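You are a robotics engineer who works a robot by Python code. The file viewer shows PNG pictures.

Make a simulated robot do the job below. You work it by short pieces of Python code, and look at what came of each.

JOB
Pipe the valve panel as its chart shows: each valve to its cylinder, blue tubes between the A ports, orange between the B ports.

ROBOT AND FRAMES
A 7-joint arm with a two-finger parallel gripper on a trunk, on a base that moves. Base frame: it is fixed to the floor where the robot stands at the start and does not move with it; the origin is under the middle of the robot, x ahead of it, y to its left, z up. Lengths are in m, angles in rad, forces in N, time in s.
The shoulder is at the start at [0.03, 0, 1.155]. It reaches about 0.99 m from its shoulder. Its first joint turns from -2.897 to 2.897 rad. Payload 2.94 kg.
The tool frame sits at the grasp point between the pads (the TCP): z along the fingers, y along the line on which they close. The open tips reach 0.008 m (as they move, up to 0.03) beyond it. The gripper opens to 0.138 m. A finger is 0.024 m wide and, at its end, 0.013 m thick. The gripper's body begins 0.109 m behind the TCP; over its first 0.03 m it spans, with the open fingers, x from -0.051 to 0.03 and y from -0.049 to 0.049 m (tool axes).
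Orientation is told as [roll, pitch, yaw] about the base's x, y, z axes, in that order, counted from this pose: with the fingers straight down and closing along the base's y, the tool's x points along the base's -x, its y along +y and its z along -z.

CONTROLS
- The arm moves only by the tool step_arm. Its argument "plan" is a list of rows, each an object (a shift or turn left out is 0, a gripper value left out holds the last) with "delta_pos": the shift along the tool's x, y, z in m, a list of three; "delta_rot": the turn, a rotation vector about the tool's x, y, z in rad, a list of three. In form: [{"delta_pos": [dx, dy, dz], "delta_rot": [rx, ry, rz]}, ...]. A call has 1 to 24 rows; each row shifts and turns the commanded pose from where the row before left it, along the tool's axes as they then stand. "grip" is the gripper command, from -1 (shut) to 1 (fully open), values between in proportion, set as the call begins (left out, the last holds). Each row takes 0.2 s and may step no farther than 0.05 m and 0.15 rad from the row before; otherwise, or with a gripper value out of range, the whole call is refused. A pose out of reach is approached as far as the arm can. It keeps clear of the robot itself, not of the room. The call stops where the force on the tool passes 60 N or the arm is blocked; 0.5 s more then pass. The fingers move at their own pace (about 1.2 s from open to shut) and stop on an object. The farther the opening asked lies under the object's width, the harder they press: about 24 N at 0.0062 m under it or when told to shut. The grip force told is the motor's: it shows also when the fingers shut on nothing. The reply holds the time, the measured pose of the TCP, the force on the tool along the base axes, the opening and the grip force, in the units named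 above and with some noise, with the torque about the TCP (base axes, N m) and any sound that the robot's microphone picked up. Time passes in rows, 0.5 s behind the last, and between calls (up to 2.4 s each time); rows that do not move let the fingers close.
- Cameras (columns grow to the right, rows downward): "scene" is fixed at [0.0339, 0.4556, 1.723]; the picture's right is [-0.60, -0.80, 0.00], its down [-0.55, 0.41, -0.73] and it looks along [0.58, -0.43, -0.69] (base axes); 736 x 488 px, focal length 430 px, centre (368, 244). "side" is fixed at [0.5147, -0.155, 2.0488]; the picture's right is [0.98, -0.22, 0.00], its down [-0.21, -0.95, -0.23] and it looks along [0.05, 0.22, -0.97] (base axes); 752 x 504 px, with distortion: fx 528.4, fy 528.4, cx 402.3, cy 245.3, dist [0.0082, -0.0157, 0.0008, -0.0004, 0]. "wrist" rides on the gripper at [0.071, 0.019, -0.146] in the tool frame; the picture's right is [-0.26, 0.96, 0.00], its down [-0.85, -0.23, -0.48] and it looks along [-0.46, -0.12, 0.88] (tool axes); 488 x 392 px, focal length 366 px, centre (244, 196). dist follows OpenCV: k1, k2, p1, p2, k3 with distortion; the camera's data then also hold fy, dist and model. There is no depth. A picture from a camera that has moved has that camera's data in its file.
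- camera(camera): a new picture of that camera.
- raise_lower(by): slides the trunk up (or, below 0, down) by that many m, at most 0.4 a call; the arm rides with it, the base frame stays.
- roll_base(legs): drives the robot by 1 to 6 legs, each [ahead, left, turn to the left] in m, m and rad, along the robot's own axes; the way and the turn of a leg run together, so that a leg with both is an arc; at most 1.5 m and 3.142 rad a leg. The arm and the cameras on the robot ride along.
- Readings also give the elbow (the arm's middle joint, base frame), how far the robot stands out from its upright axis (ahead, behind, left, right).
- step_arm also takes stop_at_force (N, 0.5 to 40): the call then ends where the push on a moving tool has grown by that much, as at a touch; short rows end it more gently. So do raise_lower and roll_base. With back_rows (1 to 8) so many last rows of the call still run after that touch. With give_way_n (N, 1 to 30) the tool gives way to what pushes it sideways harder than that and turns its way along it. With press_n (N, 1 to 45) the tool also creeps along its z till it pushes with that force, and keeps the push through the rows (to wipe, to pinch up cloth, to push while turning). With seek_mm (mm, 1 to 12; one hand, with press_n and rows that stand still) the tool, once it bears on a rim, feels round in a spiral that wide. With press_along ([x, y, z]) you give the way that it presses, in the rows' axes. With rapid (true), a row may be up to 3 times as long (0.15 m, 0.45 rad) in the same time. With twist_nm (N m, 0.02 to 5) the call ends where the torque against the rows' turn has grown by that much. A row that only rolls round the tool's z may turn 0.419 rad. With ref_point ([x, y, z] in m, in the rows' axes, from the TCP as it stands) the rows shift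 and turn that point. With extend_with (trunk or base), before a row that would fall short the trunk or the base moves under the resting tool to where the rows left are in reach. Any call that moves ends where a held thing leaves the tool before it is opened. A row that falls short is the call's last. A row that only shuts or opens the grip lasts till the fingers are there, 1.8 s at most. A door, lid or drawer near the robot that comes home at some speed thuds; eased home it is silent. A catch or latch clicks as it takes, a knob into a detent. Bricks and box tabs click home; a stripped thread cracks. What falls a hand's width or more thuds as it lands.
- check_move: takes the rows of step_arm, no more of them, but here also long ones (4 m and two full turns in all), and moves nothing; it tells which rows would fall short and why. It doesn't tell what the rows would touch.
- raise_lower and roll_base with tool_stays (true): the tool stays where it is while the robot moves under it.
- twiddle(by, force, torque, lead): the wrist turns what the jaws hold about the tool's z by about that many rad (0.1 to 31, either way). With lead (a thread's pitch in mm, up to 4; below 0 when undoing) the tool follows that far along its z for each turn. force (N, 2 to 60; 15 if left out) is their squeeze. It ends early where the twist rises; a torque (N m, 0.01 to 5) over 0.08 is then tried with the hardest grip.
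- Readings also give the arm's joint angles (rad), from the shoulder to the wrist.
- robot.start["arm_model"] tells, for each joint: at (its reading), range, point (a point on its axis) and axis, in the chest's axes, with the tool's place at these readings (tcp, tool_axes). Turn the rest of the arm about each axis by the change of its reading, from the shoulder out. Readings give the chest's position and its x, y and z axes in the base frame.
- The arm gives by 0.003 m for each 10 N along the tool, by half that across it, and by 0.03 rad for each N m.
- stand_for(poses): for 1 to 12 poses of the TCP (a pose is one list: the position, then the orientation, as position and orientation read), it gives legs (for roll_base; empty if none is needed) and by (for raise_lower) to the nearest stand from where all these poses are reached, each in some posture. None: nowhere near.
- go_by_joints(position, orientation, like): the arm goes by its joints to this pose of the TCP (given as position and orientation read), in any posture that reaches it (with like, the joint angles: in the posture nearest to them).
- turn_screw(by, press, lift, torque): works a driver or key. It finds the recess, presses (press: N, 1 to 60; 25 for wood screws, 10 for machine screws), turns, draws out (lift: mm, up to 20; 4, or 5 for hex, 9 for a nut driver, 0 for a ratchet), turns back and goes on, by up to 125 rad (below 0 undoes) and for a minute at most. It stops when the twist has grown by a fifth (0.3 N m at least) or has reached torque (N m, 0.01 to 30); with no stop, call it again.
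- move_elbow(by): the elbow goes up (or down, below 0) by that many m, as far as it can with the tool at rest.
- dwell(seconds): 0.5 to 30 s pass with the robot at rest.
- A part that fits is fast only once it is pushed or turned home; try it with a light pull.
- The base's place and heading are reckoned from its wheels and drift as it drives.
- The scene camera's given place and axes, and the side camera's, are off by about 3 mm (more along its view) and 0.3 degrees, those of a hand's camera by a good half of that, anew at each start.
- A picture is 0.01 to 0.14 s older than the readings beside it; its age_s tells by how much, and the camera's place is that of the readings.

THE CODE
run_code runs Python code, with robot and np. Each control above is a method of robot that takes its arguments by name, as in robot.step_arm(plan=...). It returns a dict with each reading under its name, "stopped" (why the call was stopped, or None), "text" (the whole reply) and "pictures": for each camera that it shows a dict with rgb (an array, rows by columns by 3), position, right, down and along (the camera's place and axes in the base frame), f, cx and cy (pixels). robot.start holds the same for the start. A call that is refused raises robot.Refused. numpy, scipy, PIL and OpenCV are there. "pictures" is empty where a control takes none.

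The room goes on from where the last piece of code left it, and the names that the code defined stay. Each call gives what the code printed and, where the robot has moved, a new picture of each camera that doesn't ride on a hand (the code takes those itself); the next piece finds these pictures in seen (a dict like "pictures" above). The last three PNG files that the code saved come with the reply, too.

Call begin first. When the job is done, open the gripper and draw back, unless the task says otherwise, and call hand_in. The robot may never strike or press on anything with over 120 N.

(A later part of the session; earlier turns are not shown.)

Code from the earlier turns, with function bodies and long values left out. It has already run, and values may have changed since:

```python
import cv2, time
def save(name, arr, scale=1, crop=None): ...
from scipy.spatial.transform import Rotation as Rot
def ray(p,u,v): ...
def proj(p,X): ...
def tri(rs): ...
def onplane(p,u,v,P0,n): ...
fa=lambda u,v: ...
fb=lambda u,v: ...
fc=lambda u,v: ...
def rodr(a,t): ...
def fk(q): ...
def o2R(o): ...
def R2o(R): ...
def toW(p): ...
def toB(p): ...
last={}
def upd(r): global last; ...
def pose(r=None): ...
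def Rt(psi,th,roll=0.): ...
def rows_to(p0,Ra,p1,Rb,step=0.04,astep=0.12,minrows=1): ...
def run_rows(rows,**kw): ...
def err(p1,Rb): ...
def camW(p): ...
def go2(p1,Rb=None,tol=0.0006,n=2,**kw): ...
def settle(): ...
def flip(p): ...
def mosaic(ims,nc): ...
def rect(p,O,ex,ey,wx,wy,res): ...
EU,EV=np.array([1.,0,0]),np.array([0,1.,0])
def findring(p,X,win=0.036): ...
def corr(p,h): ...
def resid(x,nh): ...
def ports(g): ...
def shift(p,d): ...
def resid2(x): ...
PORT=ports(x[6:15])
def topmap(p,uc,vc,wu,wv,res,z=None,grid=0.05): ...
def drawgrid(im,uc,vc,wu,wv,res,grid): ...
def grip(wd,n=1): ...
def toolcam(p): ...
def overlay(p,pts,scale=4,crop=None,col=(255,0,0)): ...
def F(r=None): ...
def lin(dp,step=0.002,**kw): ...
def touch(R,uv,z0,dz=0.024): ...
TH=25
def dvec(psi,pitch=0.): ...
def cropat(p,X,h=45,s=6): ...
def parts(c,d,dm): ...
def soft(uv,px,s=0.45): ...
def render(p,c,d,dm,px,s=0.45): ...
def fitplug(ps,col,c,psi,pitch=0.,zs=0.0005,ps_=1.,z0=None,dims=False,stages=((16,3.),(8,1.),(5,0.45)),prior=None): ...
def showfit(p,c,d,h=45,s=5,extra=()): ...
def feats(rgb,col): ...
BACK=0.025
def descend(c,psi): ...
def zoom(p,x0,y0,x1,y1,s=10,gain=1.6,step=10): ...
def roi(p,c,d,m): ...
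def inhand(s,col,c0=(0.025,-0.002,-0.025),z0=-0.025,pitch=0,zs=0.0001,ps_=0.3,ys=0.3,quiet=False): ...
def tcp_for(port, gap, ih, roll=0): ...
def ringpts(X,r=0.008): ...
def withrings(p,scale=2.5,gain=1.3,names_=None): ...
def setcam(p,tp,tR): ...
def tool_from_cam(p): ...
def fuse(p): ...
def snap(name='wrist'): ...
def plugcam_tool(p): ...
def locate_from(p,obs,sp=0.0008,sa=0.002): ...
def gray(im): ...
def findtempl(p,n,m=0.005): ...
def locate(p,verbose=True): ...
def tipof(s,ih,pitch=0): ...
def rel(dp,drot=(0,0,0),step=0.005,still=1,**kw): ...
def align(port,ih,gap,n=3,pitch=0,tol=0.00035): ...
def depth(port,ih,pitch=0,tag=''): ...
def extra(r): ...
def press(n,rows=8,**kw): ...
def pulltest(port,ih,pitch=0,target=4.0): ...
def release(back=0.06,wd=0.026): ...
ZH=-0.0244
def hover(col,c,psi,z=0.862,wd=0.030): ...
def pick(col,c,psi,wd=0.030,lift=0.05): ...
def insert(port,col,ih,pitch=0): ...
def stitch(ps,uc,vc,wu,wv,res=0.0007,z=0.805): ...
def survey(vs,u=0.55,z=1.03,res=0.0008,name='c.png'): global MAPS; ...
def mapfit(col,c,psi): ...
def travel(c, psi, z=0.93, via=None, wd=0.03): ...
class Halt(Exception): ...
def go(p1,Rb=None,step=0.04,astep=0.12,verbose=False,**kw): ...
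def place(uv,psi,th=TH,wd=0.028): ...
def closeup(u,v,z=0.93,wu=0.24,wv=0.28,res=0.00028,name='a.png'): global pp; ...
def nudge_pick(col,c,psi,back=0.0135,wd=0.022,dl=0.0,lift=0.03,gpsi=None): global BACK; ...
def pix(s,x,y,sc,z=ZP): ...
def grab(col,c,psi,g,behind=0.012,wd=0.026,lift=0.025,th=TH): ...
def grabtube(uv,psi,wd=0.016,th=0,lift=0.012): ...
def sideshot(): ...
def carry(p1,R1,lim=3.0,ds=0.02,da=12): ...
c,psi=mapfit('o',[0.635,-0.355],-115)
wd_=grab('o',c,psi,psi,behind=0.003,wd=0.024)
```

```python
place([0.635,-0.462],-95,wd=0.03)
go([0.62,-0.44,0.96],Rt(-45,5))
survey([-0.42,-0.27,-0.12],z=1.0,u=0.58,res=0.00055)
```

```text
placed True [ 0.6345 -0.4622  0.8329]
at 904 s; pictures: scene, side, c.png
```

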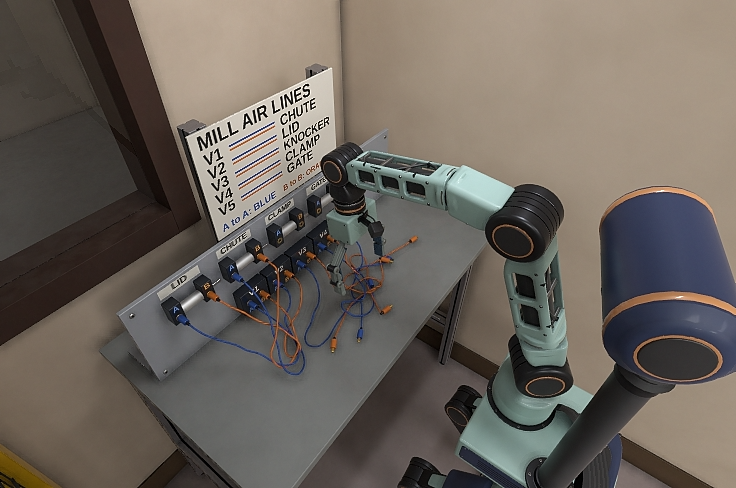

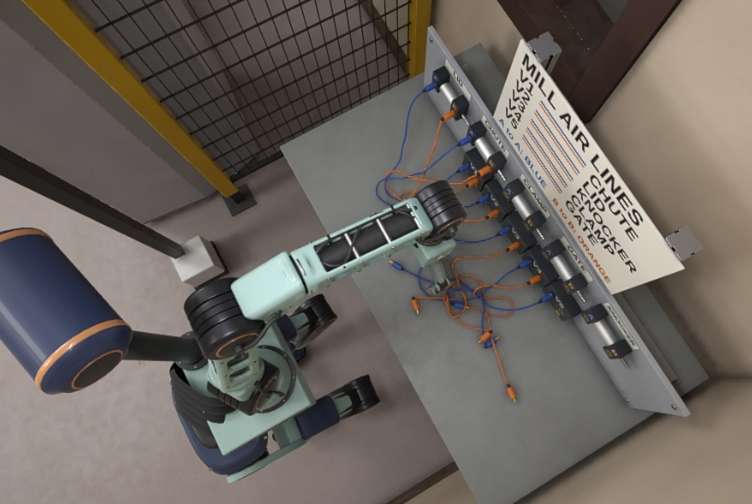

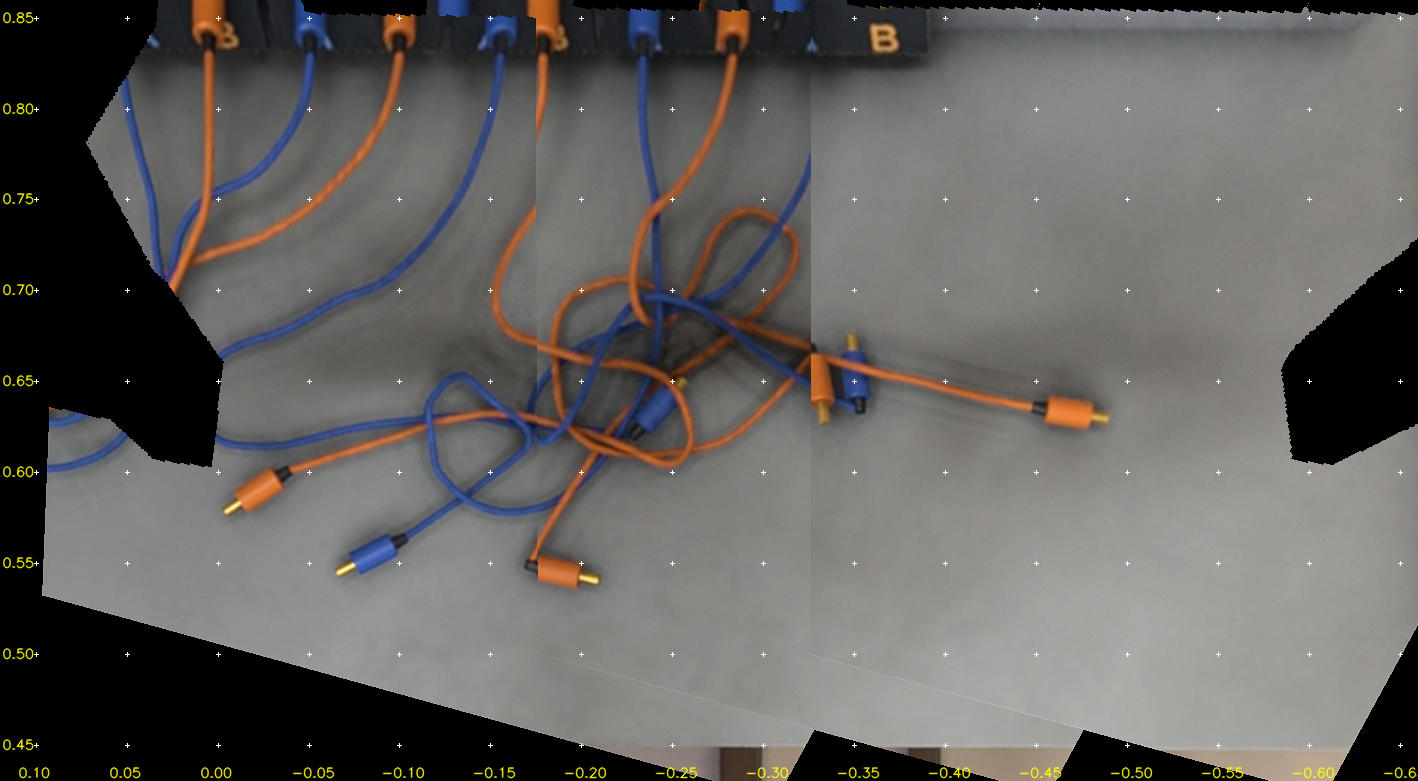

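```python
c,psi=mapfit('o',[0.63,-0.48],-100)
go([0.61,-0.35,0.98],Rt(-35,0),grip=-0.594)
travel(c,psi,z=0.91,via=[-70],wd=0.028)
ih=pick('o',c,psi,wd=0.028)
if ih is not None:
    ok=carry([0.68,-0.42,0.905],Rt(-50,TH),ds=0.025,da=15) and carry([0.735,-0.37,0.895],Rt(0,TH),ds=0.025,da=15)
    if ok:
        ok=insert('V5B','o',ih);print(ok)
        if ok: survey([-0.40,-0.25,-0.10],z=1.0,u=0.58,res=0.00055)
```

```text
mapfit [ 0.6305 -0.4789  0.8074] -98.9 -1.2 0.045
plug [ 0.631  -0.4773  0.8073] -97.4 -5.1 cost 0.083 q [-0.354, 0.761, -1.073, 1.599, 0.302, 0.958, 1.056]
 low [-0.8 -0.7 -3.9] [ 0.3 -0.2  0.4] pitch -4.8 cost 0.086
 down True z 0.8317 open fit [ 22.9   0.7 -24.4] -0.0 -5.4 0.094
inhand [ 23.85  -0.83 -24.51] yaw -0.1 pitch -1.2 cost 0.143 w 0.0128
carry [0.7, 0.5, 0.7, 1.0] 0.0132
carry [0.8, 0.8, 0.4, 0.4] 0.0132
inhand [ 24.24  -0.64 -24.48] yaw 0.2 pitch 0.1 cost 0.147 w 0.0132
 align 0 [ 8.15 -0.64 -0.4 ] [ 0.    0.17 -0.01]
 align 0 [-0.87  0.18 -0.71] [ 0.    0.15 -0.18]
 align 0 [0.01 0.58 0.77] [ 0.    0.21 -0.06]
FEW FEATURES
  touch tip-port mm [ 1.33 -0.09 -0.15] F [-1.2 -0.1 -0.5] T [-0.02, 0.04, -0.02] w 0.0132 n 0
NOT IN
inhand [ 23.65  -0.7  -24.5 ] yaw 0.0 pitch -0.4 cost 0.177 w 0.0132
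False
at 932 s; pictures: scene, side, a.png, b.png, c.png
```

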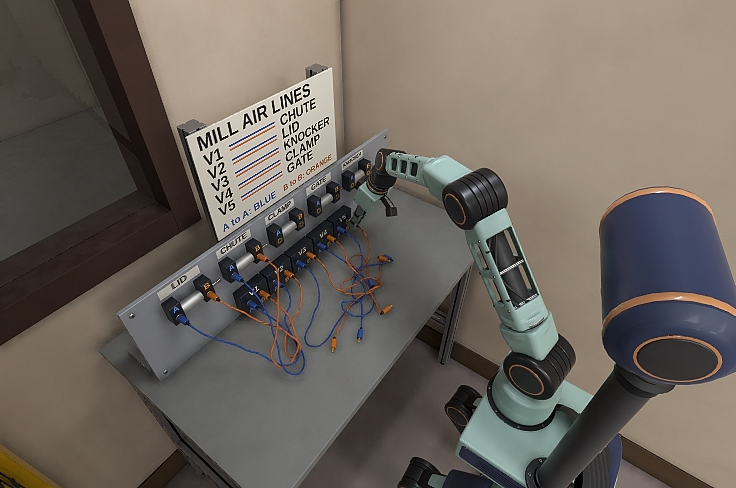

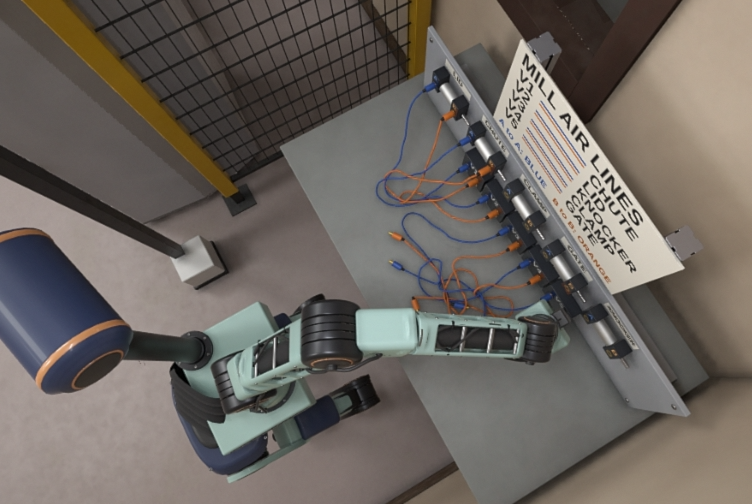

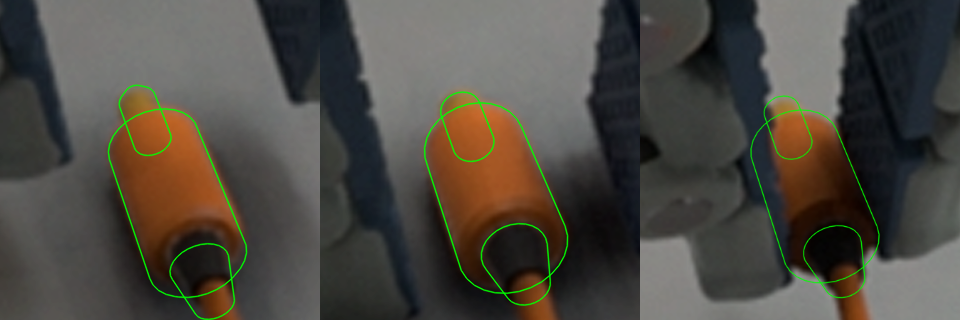

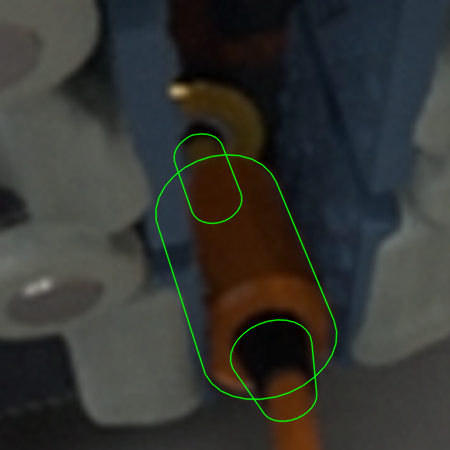

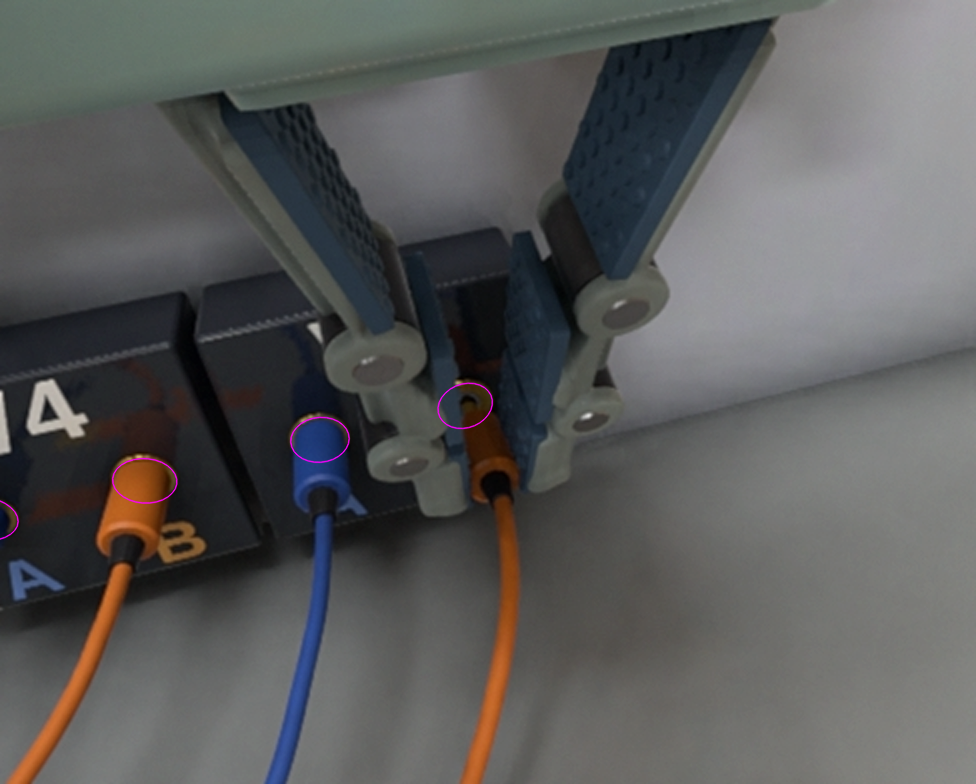

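```python
rel([-0.008,0,0],step=0.002);s=snap()
f=inhand(s,'o',c0=ih,z0=ih[2],ps_=4,pitch=-4)
def seated_fit(s,port,col):
    q=dict(s);q.pop('held',None);X=PORT[port]*1000
    c,psi,pit,cost,_=fitplug([q],col,PORT[port]-EU*0.0006,0,prior=lambda x:[(x[0]-X[0]+0.6)/0.05,x[3]/0.2,x[4]/0.2],stages=((6,1.),(4,0.45)))
    return c-PORT[port],cost
for pt,cl in (('V5A','b'),('V4B','o')): print(pt,seated_fit(s,pt,cl))
save('a.png',np.hstack([f[3],showfit(s,PORT['V5B'],EU,extra=[ringpts(PORT['V5B'])])]))
```

```text
inhand [ 24.65  -0.92 -24.49] yaw -0.1 pitch 1.5 cost 0.154 w 0.0132
V5A (array([-0.0006,  0.0005,  0.0011]), np.float64(0.14802664294419618))
V4B (array([-0.0006,  0.0006,  0.0012]), np.float64(0.2124666721155549))
at 933 s; pictures: scene, side, a.png
```

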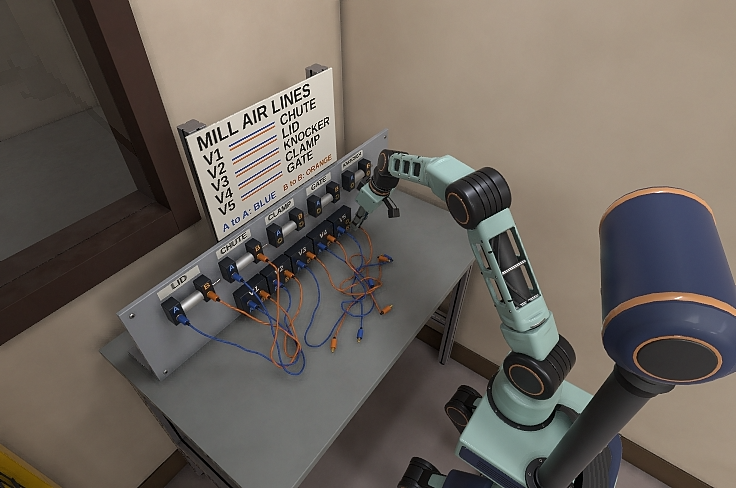

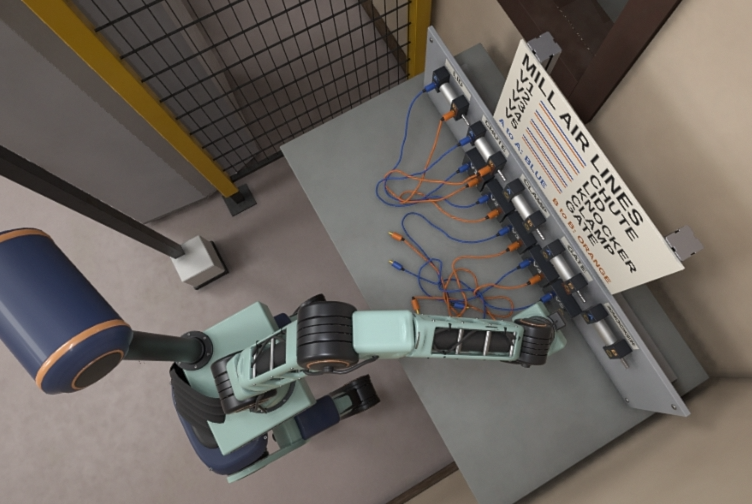

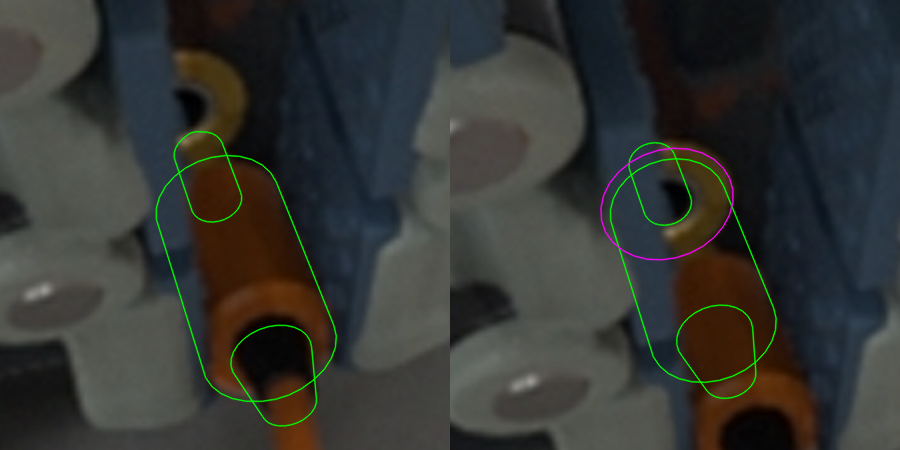

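```python
DONE={'V1A':'b','V1B':'o','V2A':'b','V2B':'o','V3A':'b','V3B':'o','V4A':'b','V4B':'o','V5A':'b','LIDA':'b','LIDB':'o','CHUTEA':'b','CHUTEB':'o'}
_locate=locate
def locate(p,verbose=True):
    q=_locate(p,verbose)
    if q['nobs']>=2: return q
    obs=[];nm=[]
    for n,cl in DONE.items():
        if np.linalg.norm(PORT[n]-p['tp'])>0.13: continue
        uv=proj(p,np.array([PORT[n],PORT[n]-EU*0.03]))
        if (uv<12).any() or (uv[:,0]>475).any() or (uv[:,1]>330).any() or (abs(uv[:,0]-235)<70).any(): continue
        e,cost=seated_fit(p,n,cl)
        if cost<0.25 and np.linalg.norm(e)<0.003:
            X=PORT[n]-EU*0.013;obs.append((X,proj(p,X+e*[0,1,1])));nm.append(n)
    if len(obs)>q['nobs']:
        q,d,e=locate_from(p,obs);q['nobs']=len(nm);q['used']=nm
    return q
def finish(port,col,ih,pitch=0):
    r=press(16,10);snapd='snap' in r['text']
    s,e=depth(port,ih,pitch,'pressed')
    f=inhand(s,col,c0=ih,z0=ih[2]);save('b.png',f[3])
    if not snapd or e[0]<0.009:
        print('NO SNAP');return False
    for i in range(7):
        f=F()[0]
        if f>3: break
        rel([-np.clip((4.5-f)*0.0004,0.0008,0.005),0,0],step=0.002,still=3)
    s,e2=depth(port,ih,pitch,'pulled')
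    if e[0]-e2[0]>0.0012 or F()[0]<2.5:
        print('PULL TEST FAILED');return False
    release();DONE[port]=col
    return True
ih=np.array([0.0233,-0.0006,-0.0246])
align('V5B',ih,0.004,n=2,pitch=-4.5,tol=0.0006)
r=lin([0.014,0,0],0.0007,stop_at_force=4)
s,e=depth('V5B',ih,-4.5,'touch')
save('a.png',showfit(s,PORT['V5B'],EU,extra=[ringpts(PORT['V5B'])]))
if e[0]>0.002:
    ok=finish('V5B','o',ih,-4.5);print(ok)
    if ok: survey([-0.40,-0.25,-0.10],z=1.0,u=0.58,res=0.00055)
```

```text
align 2 [2.63 0.56 3.02] [ 0.   -4.42 -0.05]
 align 2 [-0.06  0.04  0.31] [ 0.   -0.01 -0.07]
  touch tip-port mm [ 3.71  0.2  -0.11] F [-0.6  0.1  0. ] T [0.0, 0.01, 0.0] w 0.0132 n 2
  press 16 heard: snap | stops so far: 1
  pressed tip-port mm [12.    0.27 -0.52] F [-10.1   2.3   0.1] T [-0.05, 0.27, 0.08] w 0.0132 n 2
inhand [ 23.52  -0.69 -24.69] yaw -0.1 pitch -0.9 cost 0.171 w 0.0132
  pulled tip-port mm [11.75  0.22 -0.21] F [ 5.9  0.6 -3.1] T [0.06, -0.02, 0.01] w 0.0132 n 2
  released [0.4 0.3 0.3] stops so far: 1
True
at 953 s; pictures: scene, side, a.png, b.png, c.png
```

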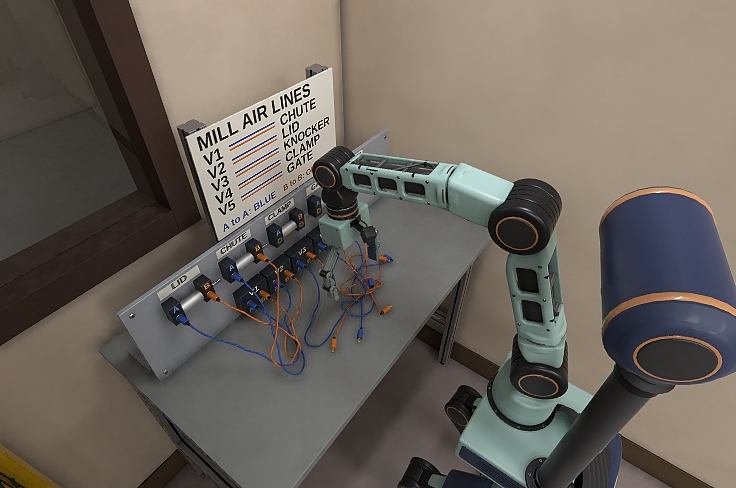

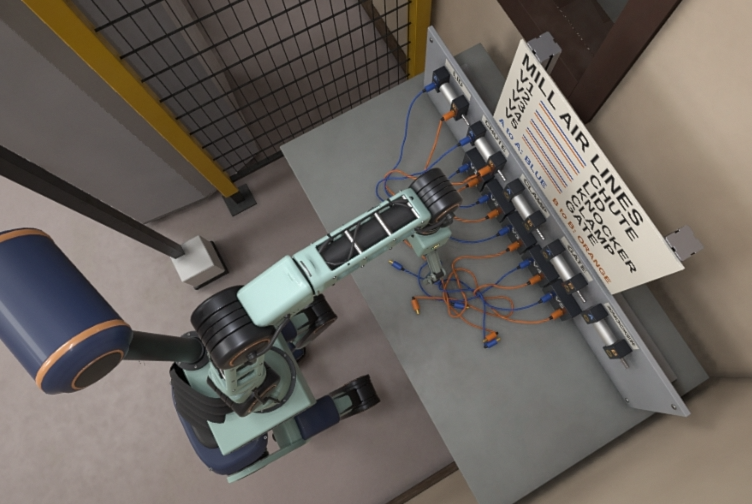

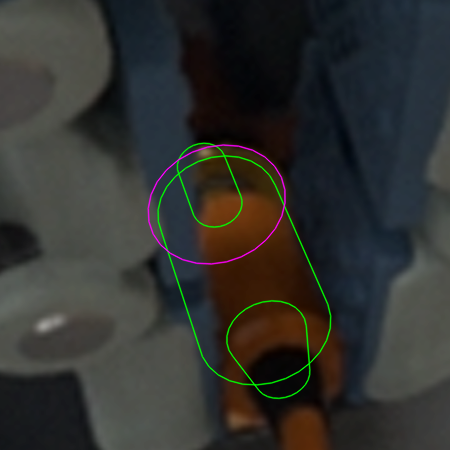

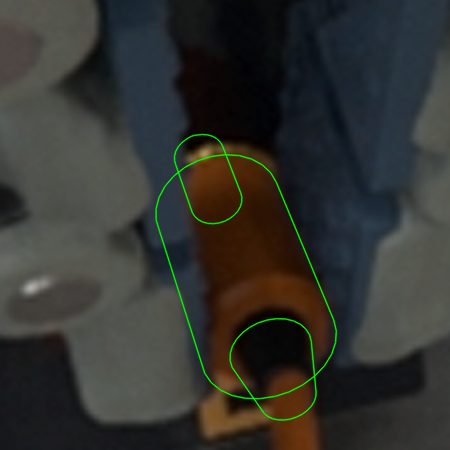

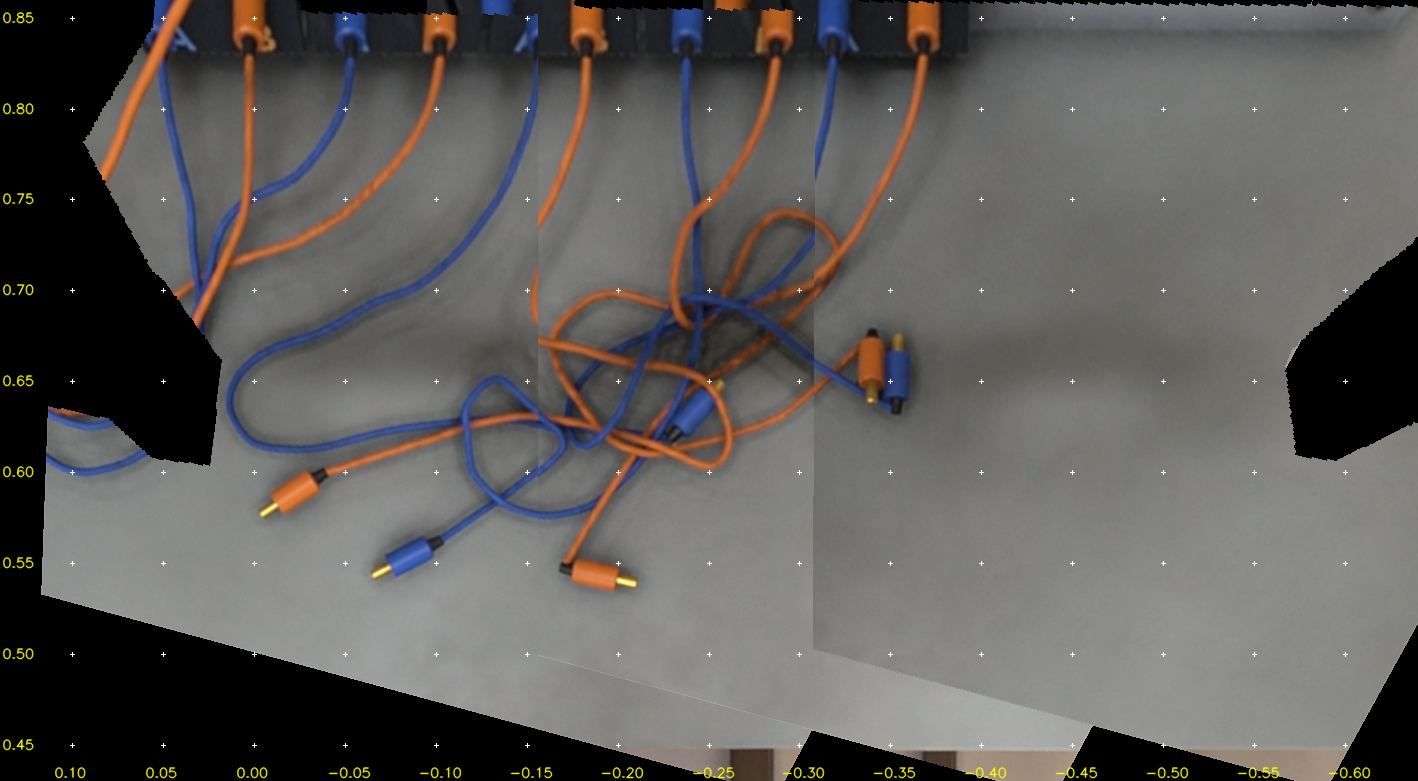

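```python
closeup(0.65,-0.29,z=0.90,wu=0.17,wv=0.24,res=0.00022)
```

```text
at 955 s; pictures: scene, side, a.png
```

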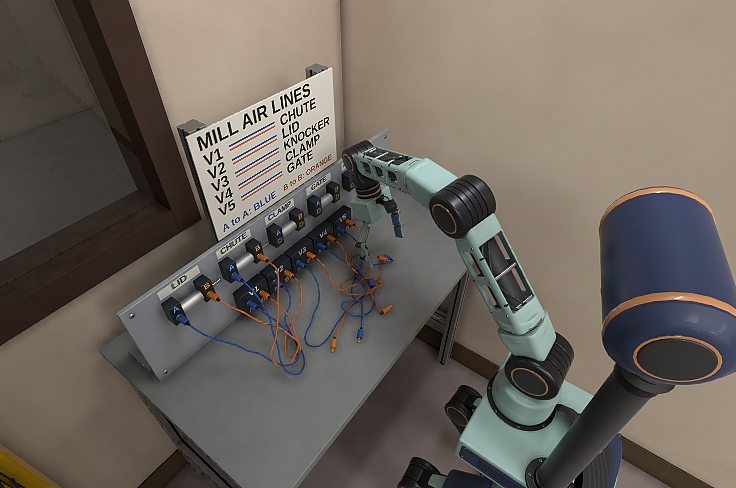

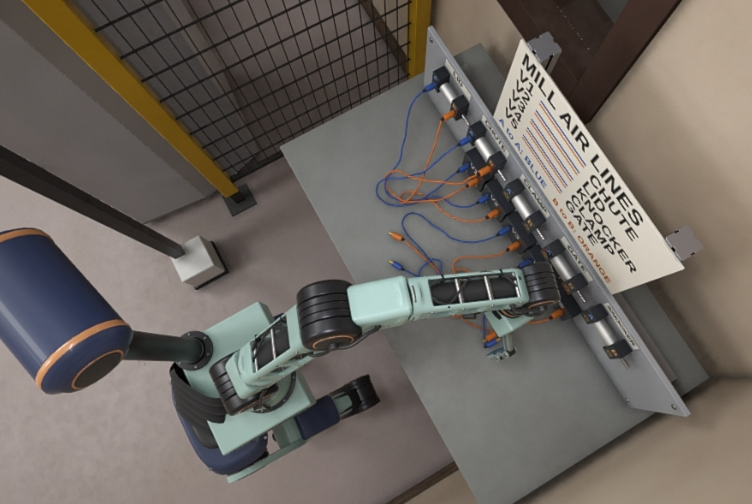

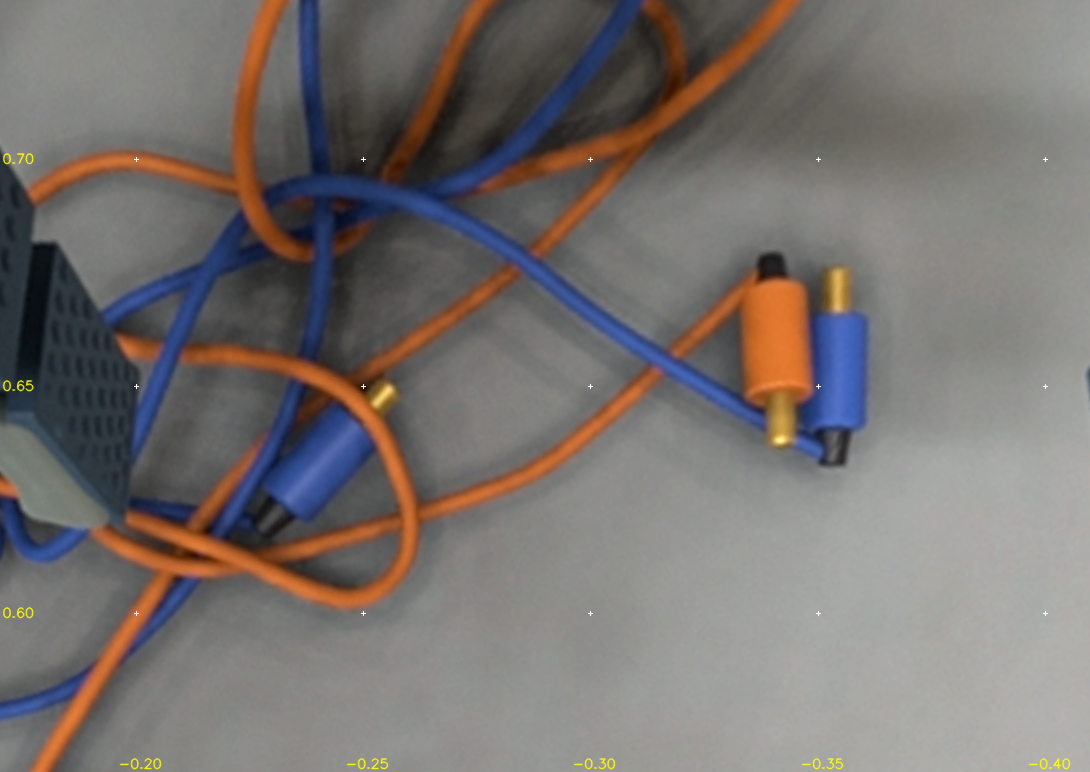

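```python
go([0.63,-0.29,0.90],Rt(-55,0),grip=-0.7)
wd_=grabtube([0.6335,-0.290],-55)
if wd_>0.001:
    ok=carry([0.57,-0.29,0.85],Rt(-30,0),lim=3.5,ds=0.012)
    s=snap()
    if ok: ok=carry([0.51,-0.30,0.85],Rt(-10,0),lim=3.5,ds=0.012)
    s2=snap()
    save('a.png',np.hstack([flip(s),flip(s2)]),1.2)
    save('b.png',snap('side')['rgb'][240:400,390:580],4)
```

```text
down True [ 0.634  -0.2875  0.8289]
w 0.0032 [-0.6389  0.303  -0.1   ]
carry [0.4, 0.8, 1.3, 1.9, 1.0, 0.7] 0.0032
carry [2.0, 0.2, 0.9, 0.2, 0.7] 0.0032
at 976 s; pictures: scene, side, a.png, b.png
```

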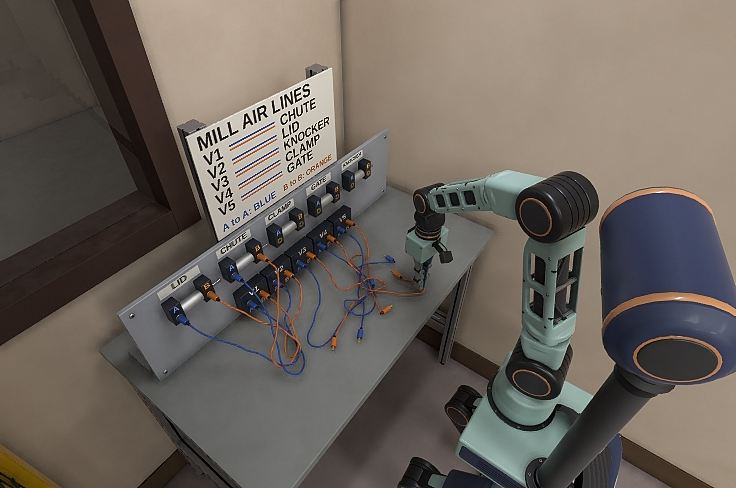

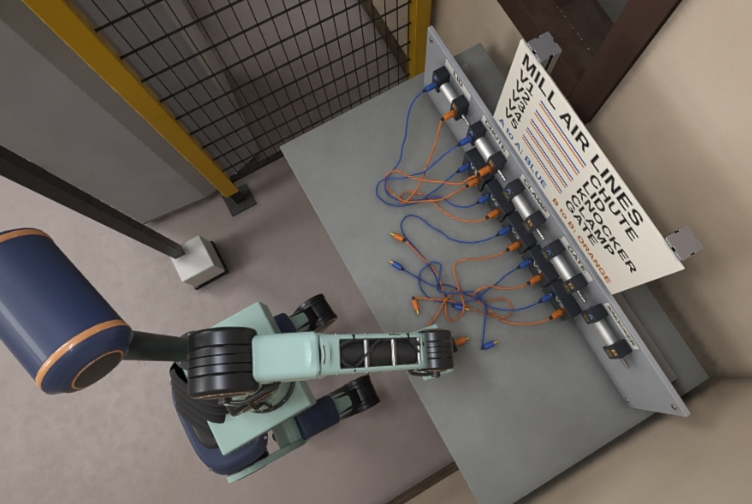

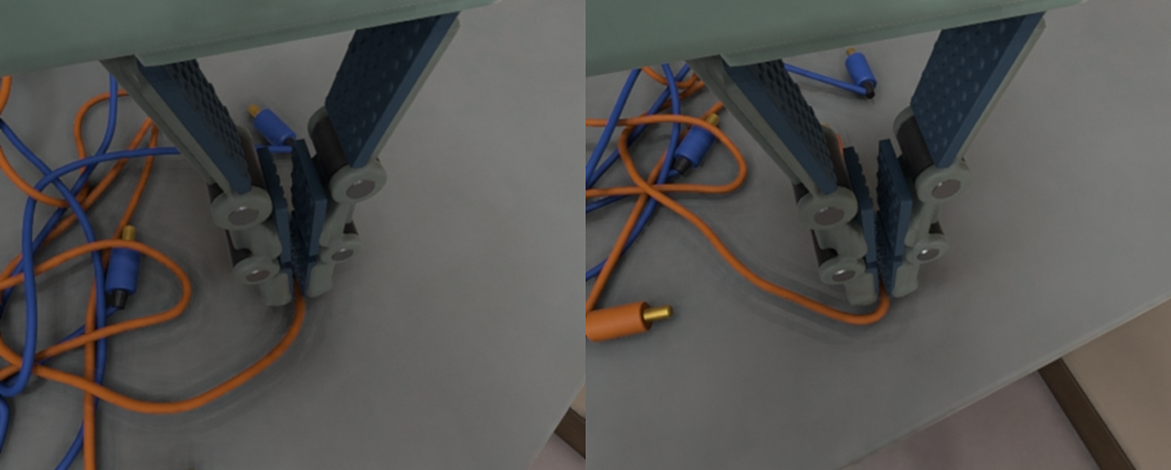

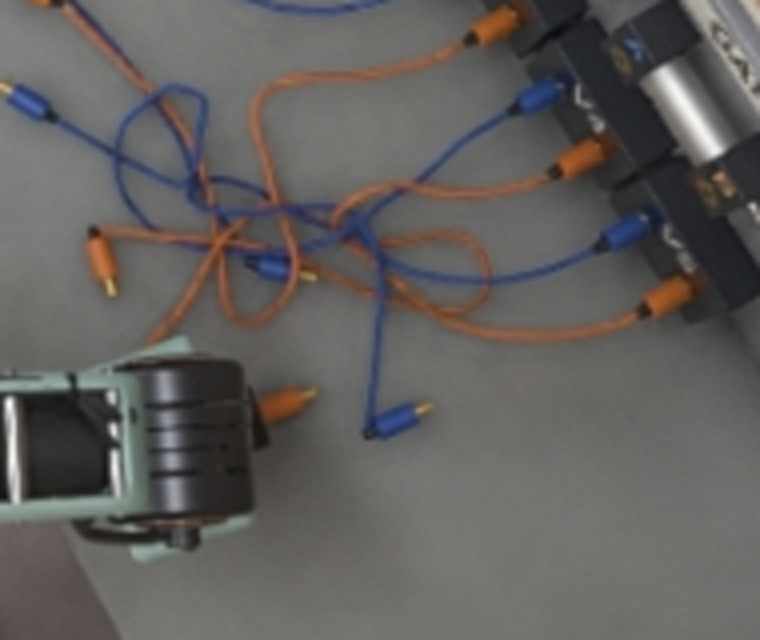

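```python
ok=carry([0.535,-0.385,0.845],Rt(-45,0),lim=3.5,ds=0.015)
go([0.535,-0.385,0.832],Rt(-45,0),step=0.006)
grip(0.016);rel([0,0,0.07],step=0.012)
survey([-0.38,-0.24,-0.10],z=1.0,u=0.56,res=0.00055)
```

```text
carry [1.0, 1.5, 0.6, 0.9, 0.9, 0.7] 0.0032
at 992 s; pictures: scene, side, c.png
```

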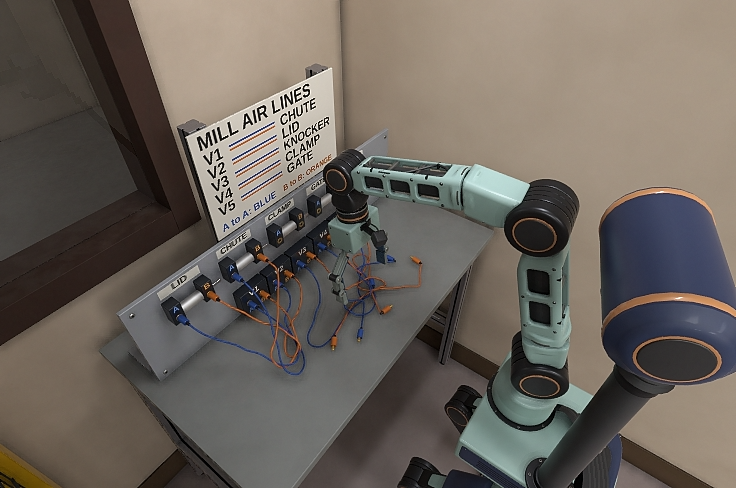

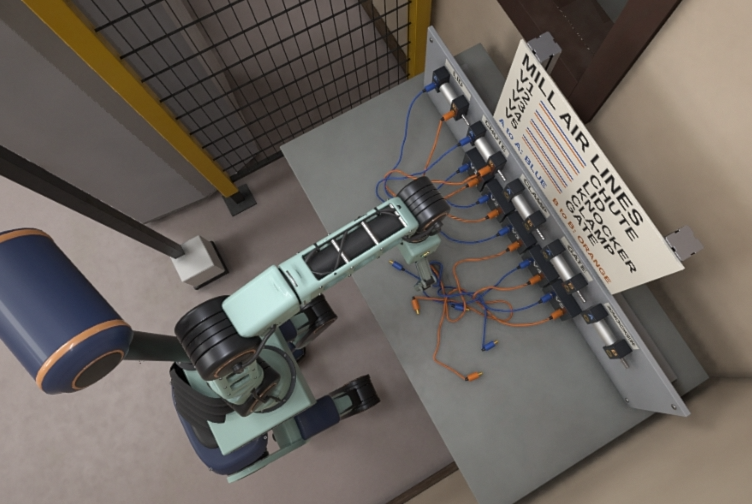

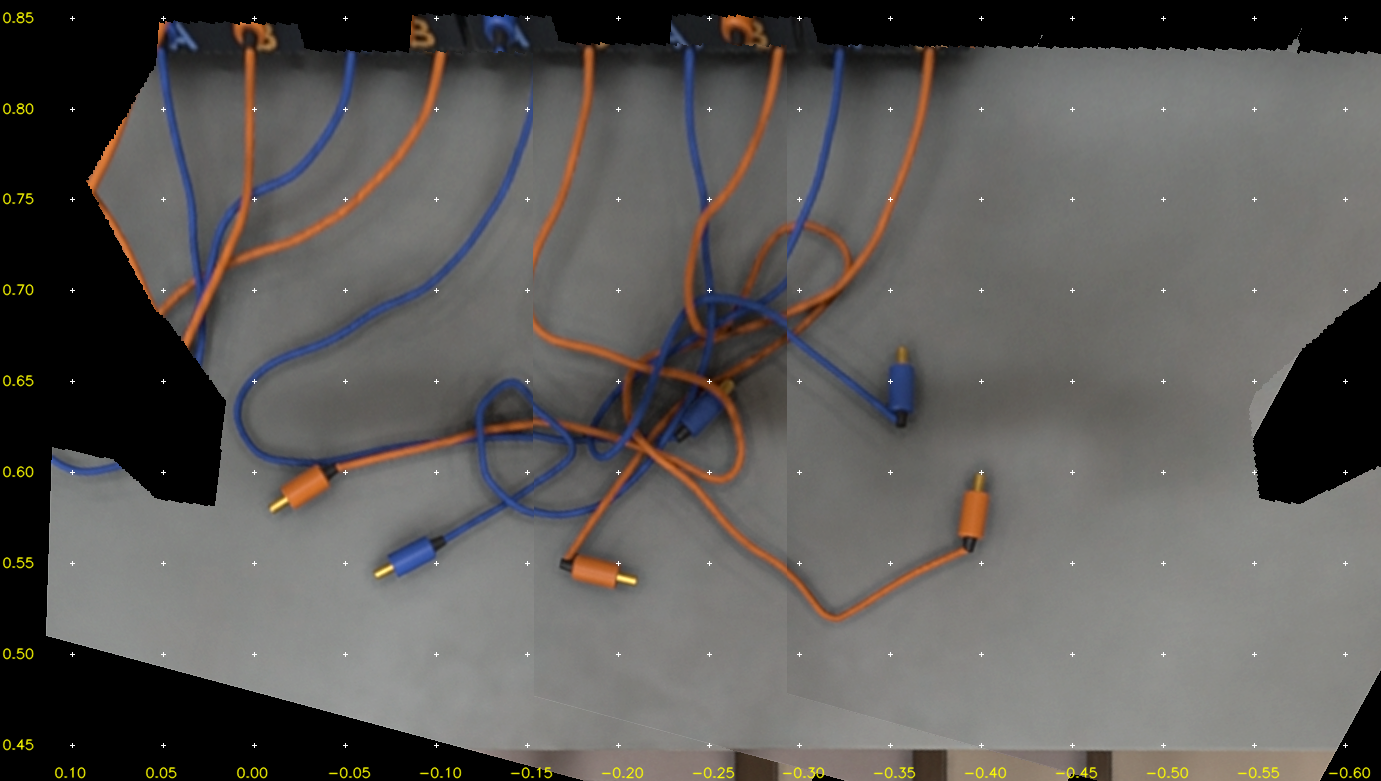

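```python
c,psi=mapfit('b',[0.66,-0.357],0)
go([0.62,-0.34,0.95],Rt(0,10),grip=-0.5)
wd_=grab('b',c,psi,psi,behind=0.003,wd=0.024)
if wd_>0.011:
    ok=carry([0.675,-0.47,0.856],Rt(-75,TH),lim=3.5,ds=0.015)
    place(pose()[0][:2]+[0,0.006],-75,wd=0.03)
    go([0.66,-0.44,0.96],Rt(-40,5))
    survey([-0.42,-0.25],z=1.0,u=0.58,res=0.00065)
```

```text
mapfit [ 0.6566 -0.3559  0.8074] -2.5 3.1 0.122
plug [ 0.6557 -0.3556  0.8079] -1.094527647873349 1.4878815714568563 0.09115131890517464
 down True [ 0.6418 -0.3559  0.8354]
w 0.0133 [ 0.2041 -0.6916  0.6   ]
carry [1.3, 0.9, 1.0, 1.0, 1.4, 1.3, 0.7, 0.8, 1.0] 0.0133
placed True [ 0.6753 -0.463   0.8345]
at 1024 s; pictures: scene, side, a.png, c.png
```

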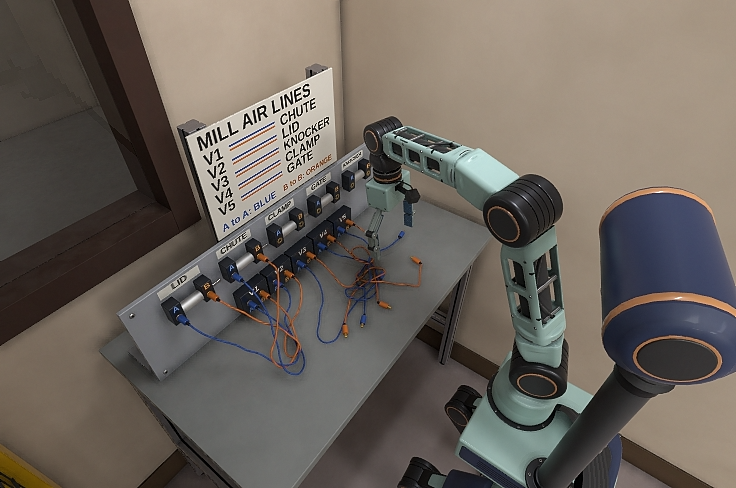

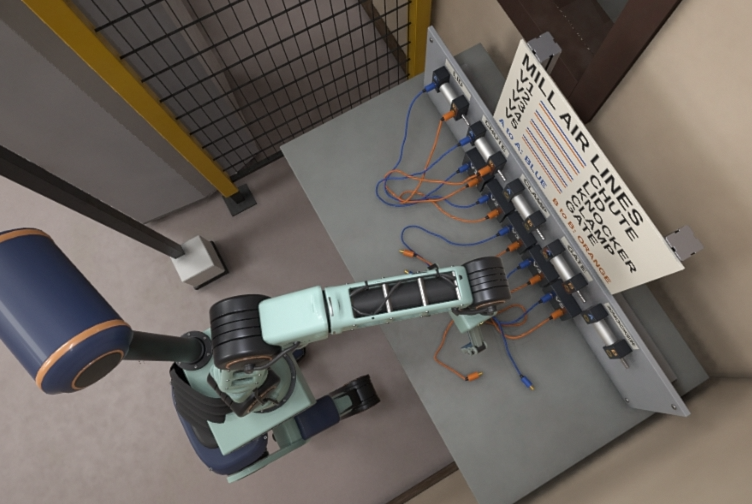

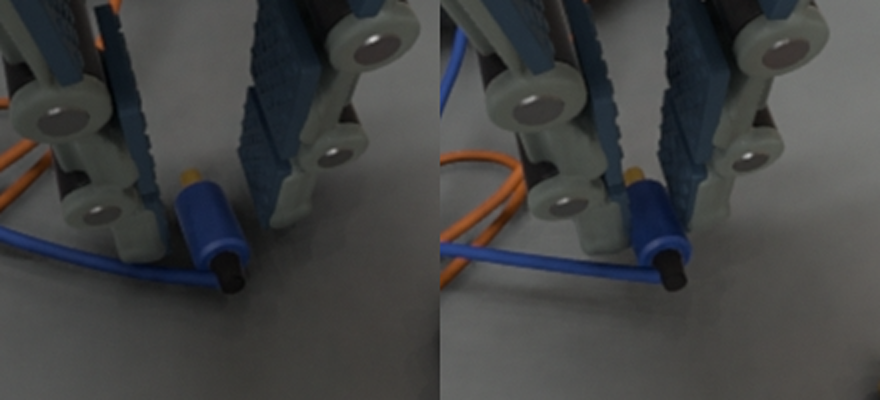

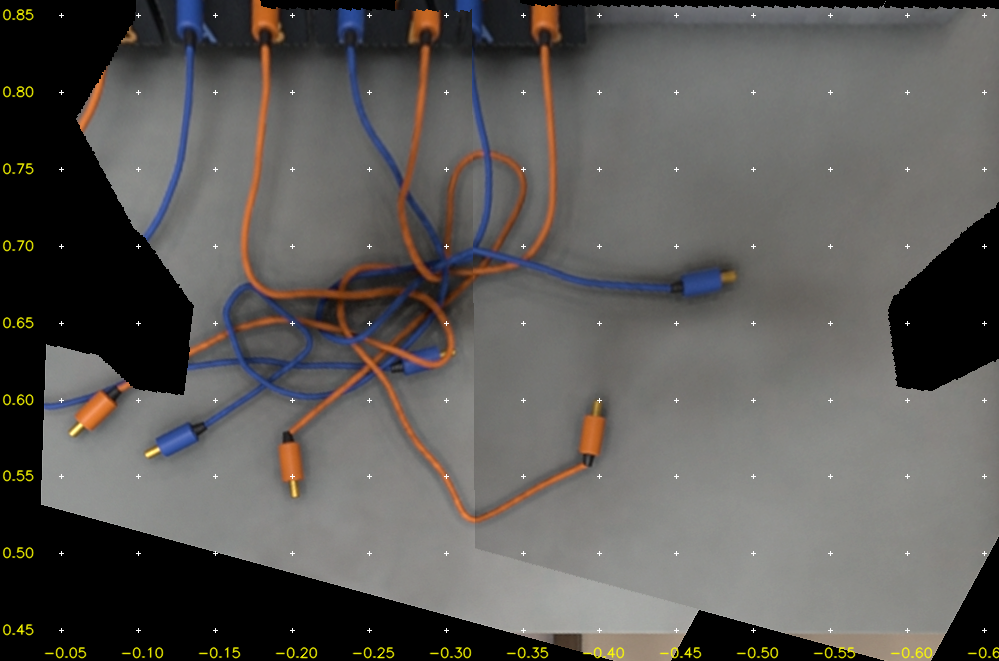

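```python
def pick2(col,c,psi,wd=0.028,lift=0.04):
    global PIT
    c2,psi2,cost,s=hover(col,c,psi,wd=wd)
    ims=[showfit(s,c2,dvec(psi2),40,4)]
    if cost>0.25 or np.linalg.norm(c2[:2]-np.array(c[:2]))>0.02 or abs(psi2-psi)>25:
        print('BAD FIT');save('a.png',ims[0]);save('b.png',flip(s),2);return None
    p=c2-dvec(psi2)*BACK;p[2]=0.842
    go(p,Rt(psi2,TH),step=0.008)
    for i in range(3):
        s=snap();c2,psi2,pit,cost,_=fitplug([s],col,c2,psi2,ps_=3,stages=((8,1.),(5,0.45)))
        p=c2-dvec(psi2)*(BACK+0.0005);p[2]=0.838
        e=p-s['tp'];a=Rot.from_matrix(Rt(psi2,TH)@s['tR'].T).as_rotvec()
        rel(e,a)
        if np.linalg.norm(e[:2])<0.002 and np.linalg.norm(a)<0.03:break
    r=lin([0,0,-0.011],0.001,stop_at_force=2.5)
    s=snap();zt=s['tp'][2]
    o=fitplug([plugcam_tool(s)],col,[0.025,0,ZH],0,z0=ZH,zs=0.0001,ps_=3,stages=((8,1.),(5,0.45)))
    print(' down',bool(r['stopped']),'z',round(zt,4),'open fit',np.round(o[0]*1000,1),round(o[1],1),round(o[2],1),round(o[3],3))
    ims.append(showfit(plugcam_tool(s),o[0],dvec(o[1],o[2]),40,4))
    if zt>0.8342 or not r['stopped']:
        print('NOT AT TABLE');save('a.png',np.hstack(ims));save('b.png',flip(s),2);return None
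    PIT=float(o[2]-0.7) if abs(o[2]-0.7)>2 else 0.
    grip(0.0,2)
    rel([0,0,lift],step=0.01)
    s=snap();ih=inhand(s,col,c0=[o[0][0],-0.0005,ZH],z0=ZH,pitch=PIT)
    ims.append(cv2.resize(ih[3],(320,320)));save('a.png',np.hstack(ims),0.75)
    if not 0.012<last['grip_width']<0.0145: print('BAD WIDTH');return None
    return np.array([(ih[0][0]+o[0][0])/2,-0.0006,ZH])
def insert2(port,col,ih,pitch=0):
    go(tcp_for(port,0.03,ih),Rt(0,TH-pitch),astep=0.08,step=0.012)
    go(tcp_for(port,0.014,ih),Rt(0,TH-pitch),step=0.006);settle();print('F before',np.round(F(),1))
    if np.linalg.norm(F())>3: print('TENSION');return False
    s=snap();f=inhand(s,col,c0=ih,z0=ih[2],pitch=pitch)
    if np.linalg.norm(f[0]-ih)>0.002 or abs(f[2]-pitch)>3:
        print('PLUG SHIFTED');save('b.png',f[3]);save('c.png',withrings(s,2));return False
    s=align(port,ih,0.004,n=2,pitch=pitch,tol=0.0007)
    r=lin([0.014,0,0],0.0007,stop_at_force=4)
    s,e=depth(port,ih,pitch,'touch')
    if e[0]<0.002:
        print('NOT IN');save('b.png',showfit(s,PORT[port],EU,extra=[ringpts(PORT[port])]));save('c.png',withrings(s,2));return False
    return finish(port,col,ih,pitch)
c,psi=mapfit('b',[0.679,-0.479],-80)
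go([0.63,-0.38,0.98],Rt(-35,5),grip=-0.594)
travel(c,psi,z=0.91,wd=0.028)
ih=pick2('b',c,psi)
if ih is not None:
    ok=carry([0.68,-0.39,0.94],Rt(-45,TH),ds=0.025,da=15) and carry([0.70,-0.29,0.985],Rt(0,TH),ds=0.025,da=15) and carry([0.74,-0.25,1.0],Rt(0,TH),ds=0.015)
    if ok:
        ok=insert2('GATEA','b',ih,PIT);print(ok)
        if ok: survey([-0.40,-0.25,-0.1],z=1.04,u=0.56,res=0.00065)
```

```text
mapfit [ 0.6778 -0.4773  0.8072] -79.1 2.6 0.041
plug [ 0.6767 -0.4765  0.8068] -78.9 2.0 cost 0.062 q [-0.291, 0.693, -0.944, 1.602, 0.271, 0.817, 0.771]
 down True z 0.8318 open fit [ 23.   -0.3 -24.4] -0.1 0.9 0.086
inhand [ 22.98  -0.87 -24.44] yaw -0.0 pitch 0.3 cost 0.114 w 0.0133
carry [1.1, 1.1, 0.2, 0.7] 0.0133
carry [1.4, 0.2, 0.7, 0.7, 1.5] 0.0133
carry [1.3, 0.7, 1.0, 0.6] 0.0133
F before [-0.2 -0.  -0.2]
inhand [ 22.83  -0.48 -24.44] yaw 0.1 pitch 0.6 cost 0.131 w 0.0133
 align 8 [10.69  0.02  1.85] [-0.    0.11  0.25]
 align 7 [-0.22 -0.19 -0.67] [-0.    0.09  0.24]
  touch tip-port mm [2.8  0.51 0.61] F [-0.5 -0.2  0.2] T [0.01, 0.0, 0.07] w 0.0133 n 6
  press 16 heard: snap | stops so far: 1
  pressed tip-port mm [10.84  0.39  0.49] F [-9.5  1.5  1.3] T [-0.05, 0.34, 0.03] w 0.0133 n 6
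inhand [ 22.97  -0.34 -24.45] yaw 0.6 pitch -0.0 cost 0.133 w 0.0133
  pulled tip-port mm [10.84  0.35  0.56] F [4.5 0.7 1. ] T [0.08, -0.16, 0.01] w 0.0128 n 6
  released [ 0.4  0.7 -0.7] stops so far: 1
True
at 1069 s; pictures: scene, side, a.png, b.png, c.png
```

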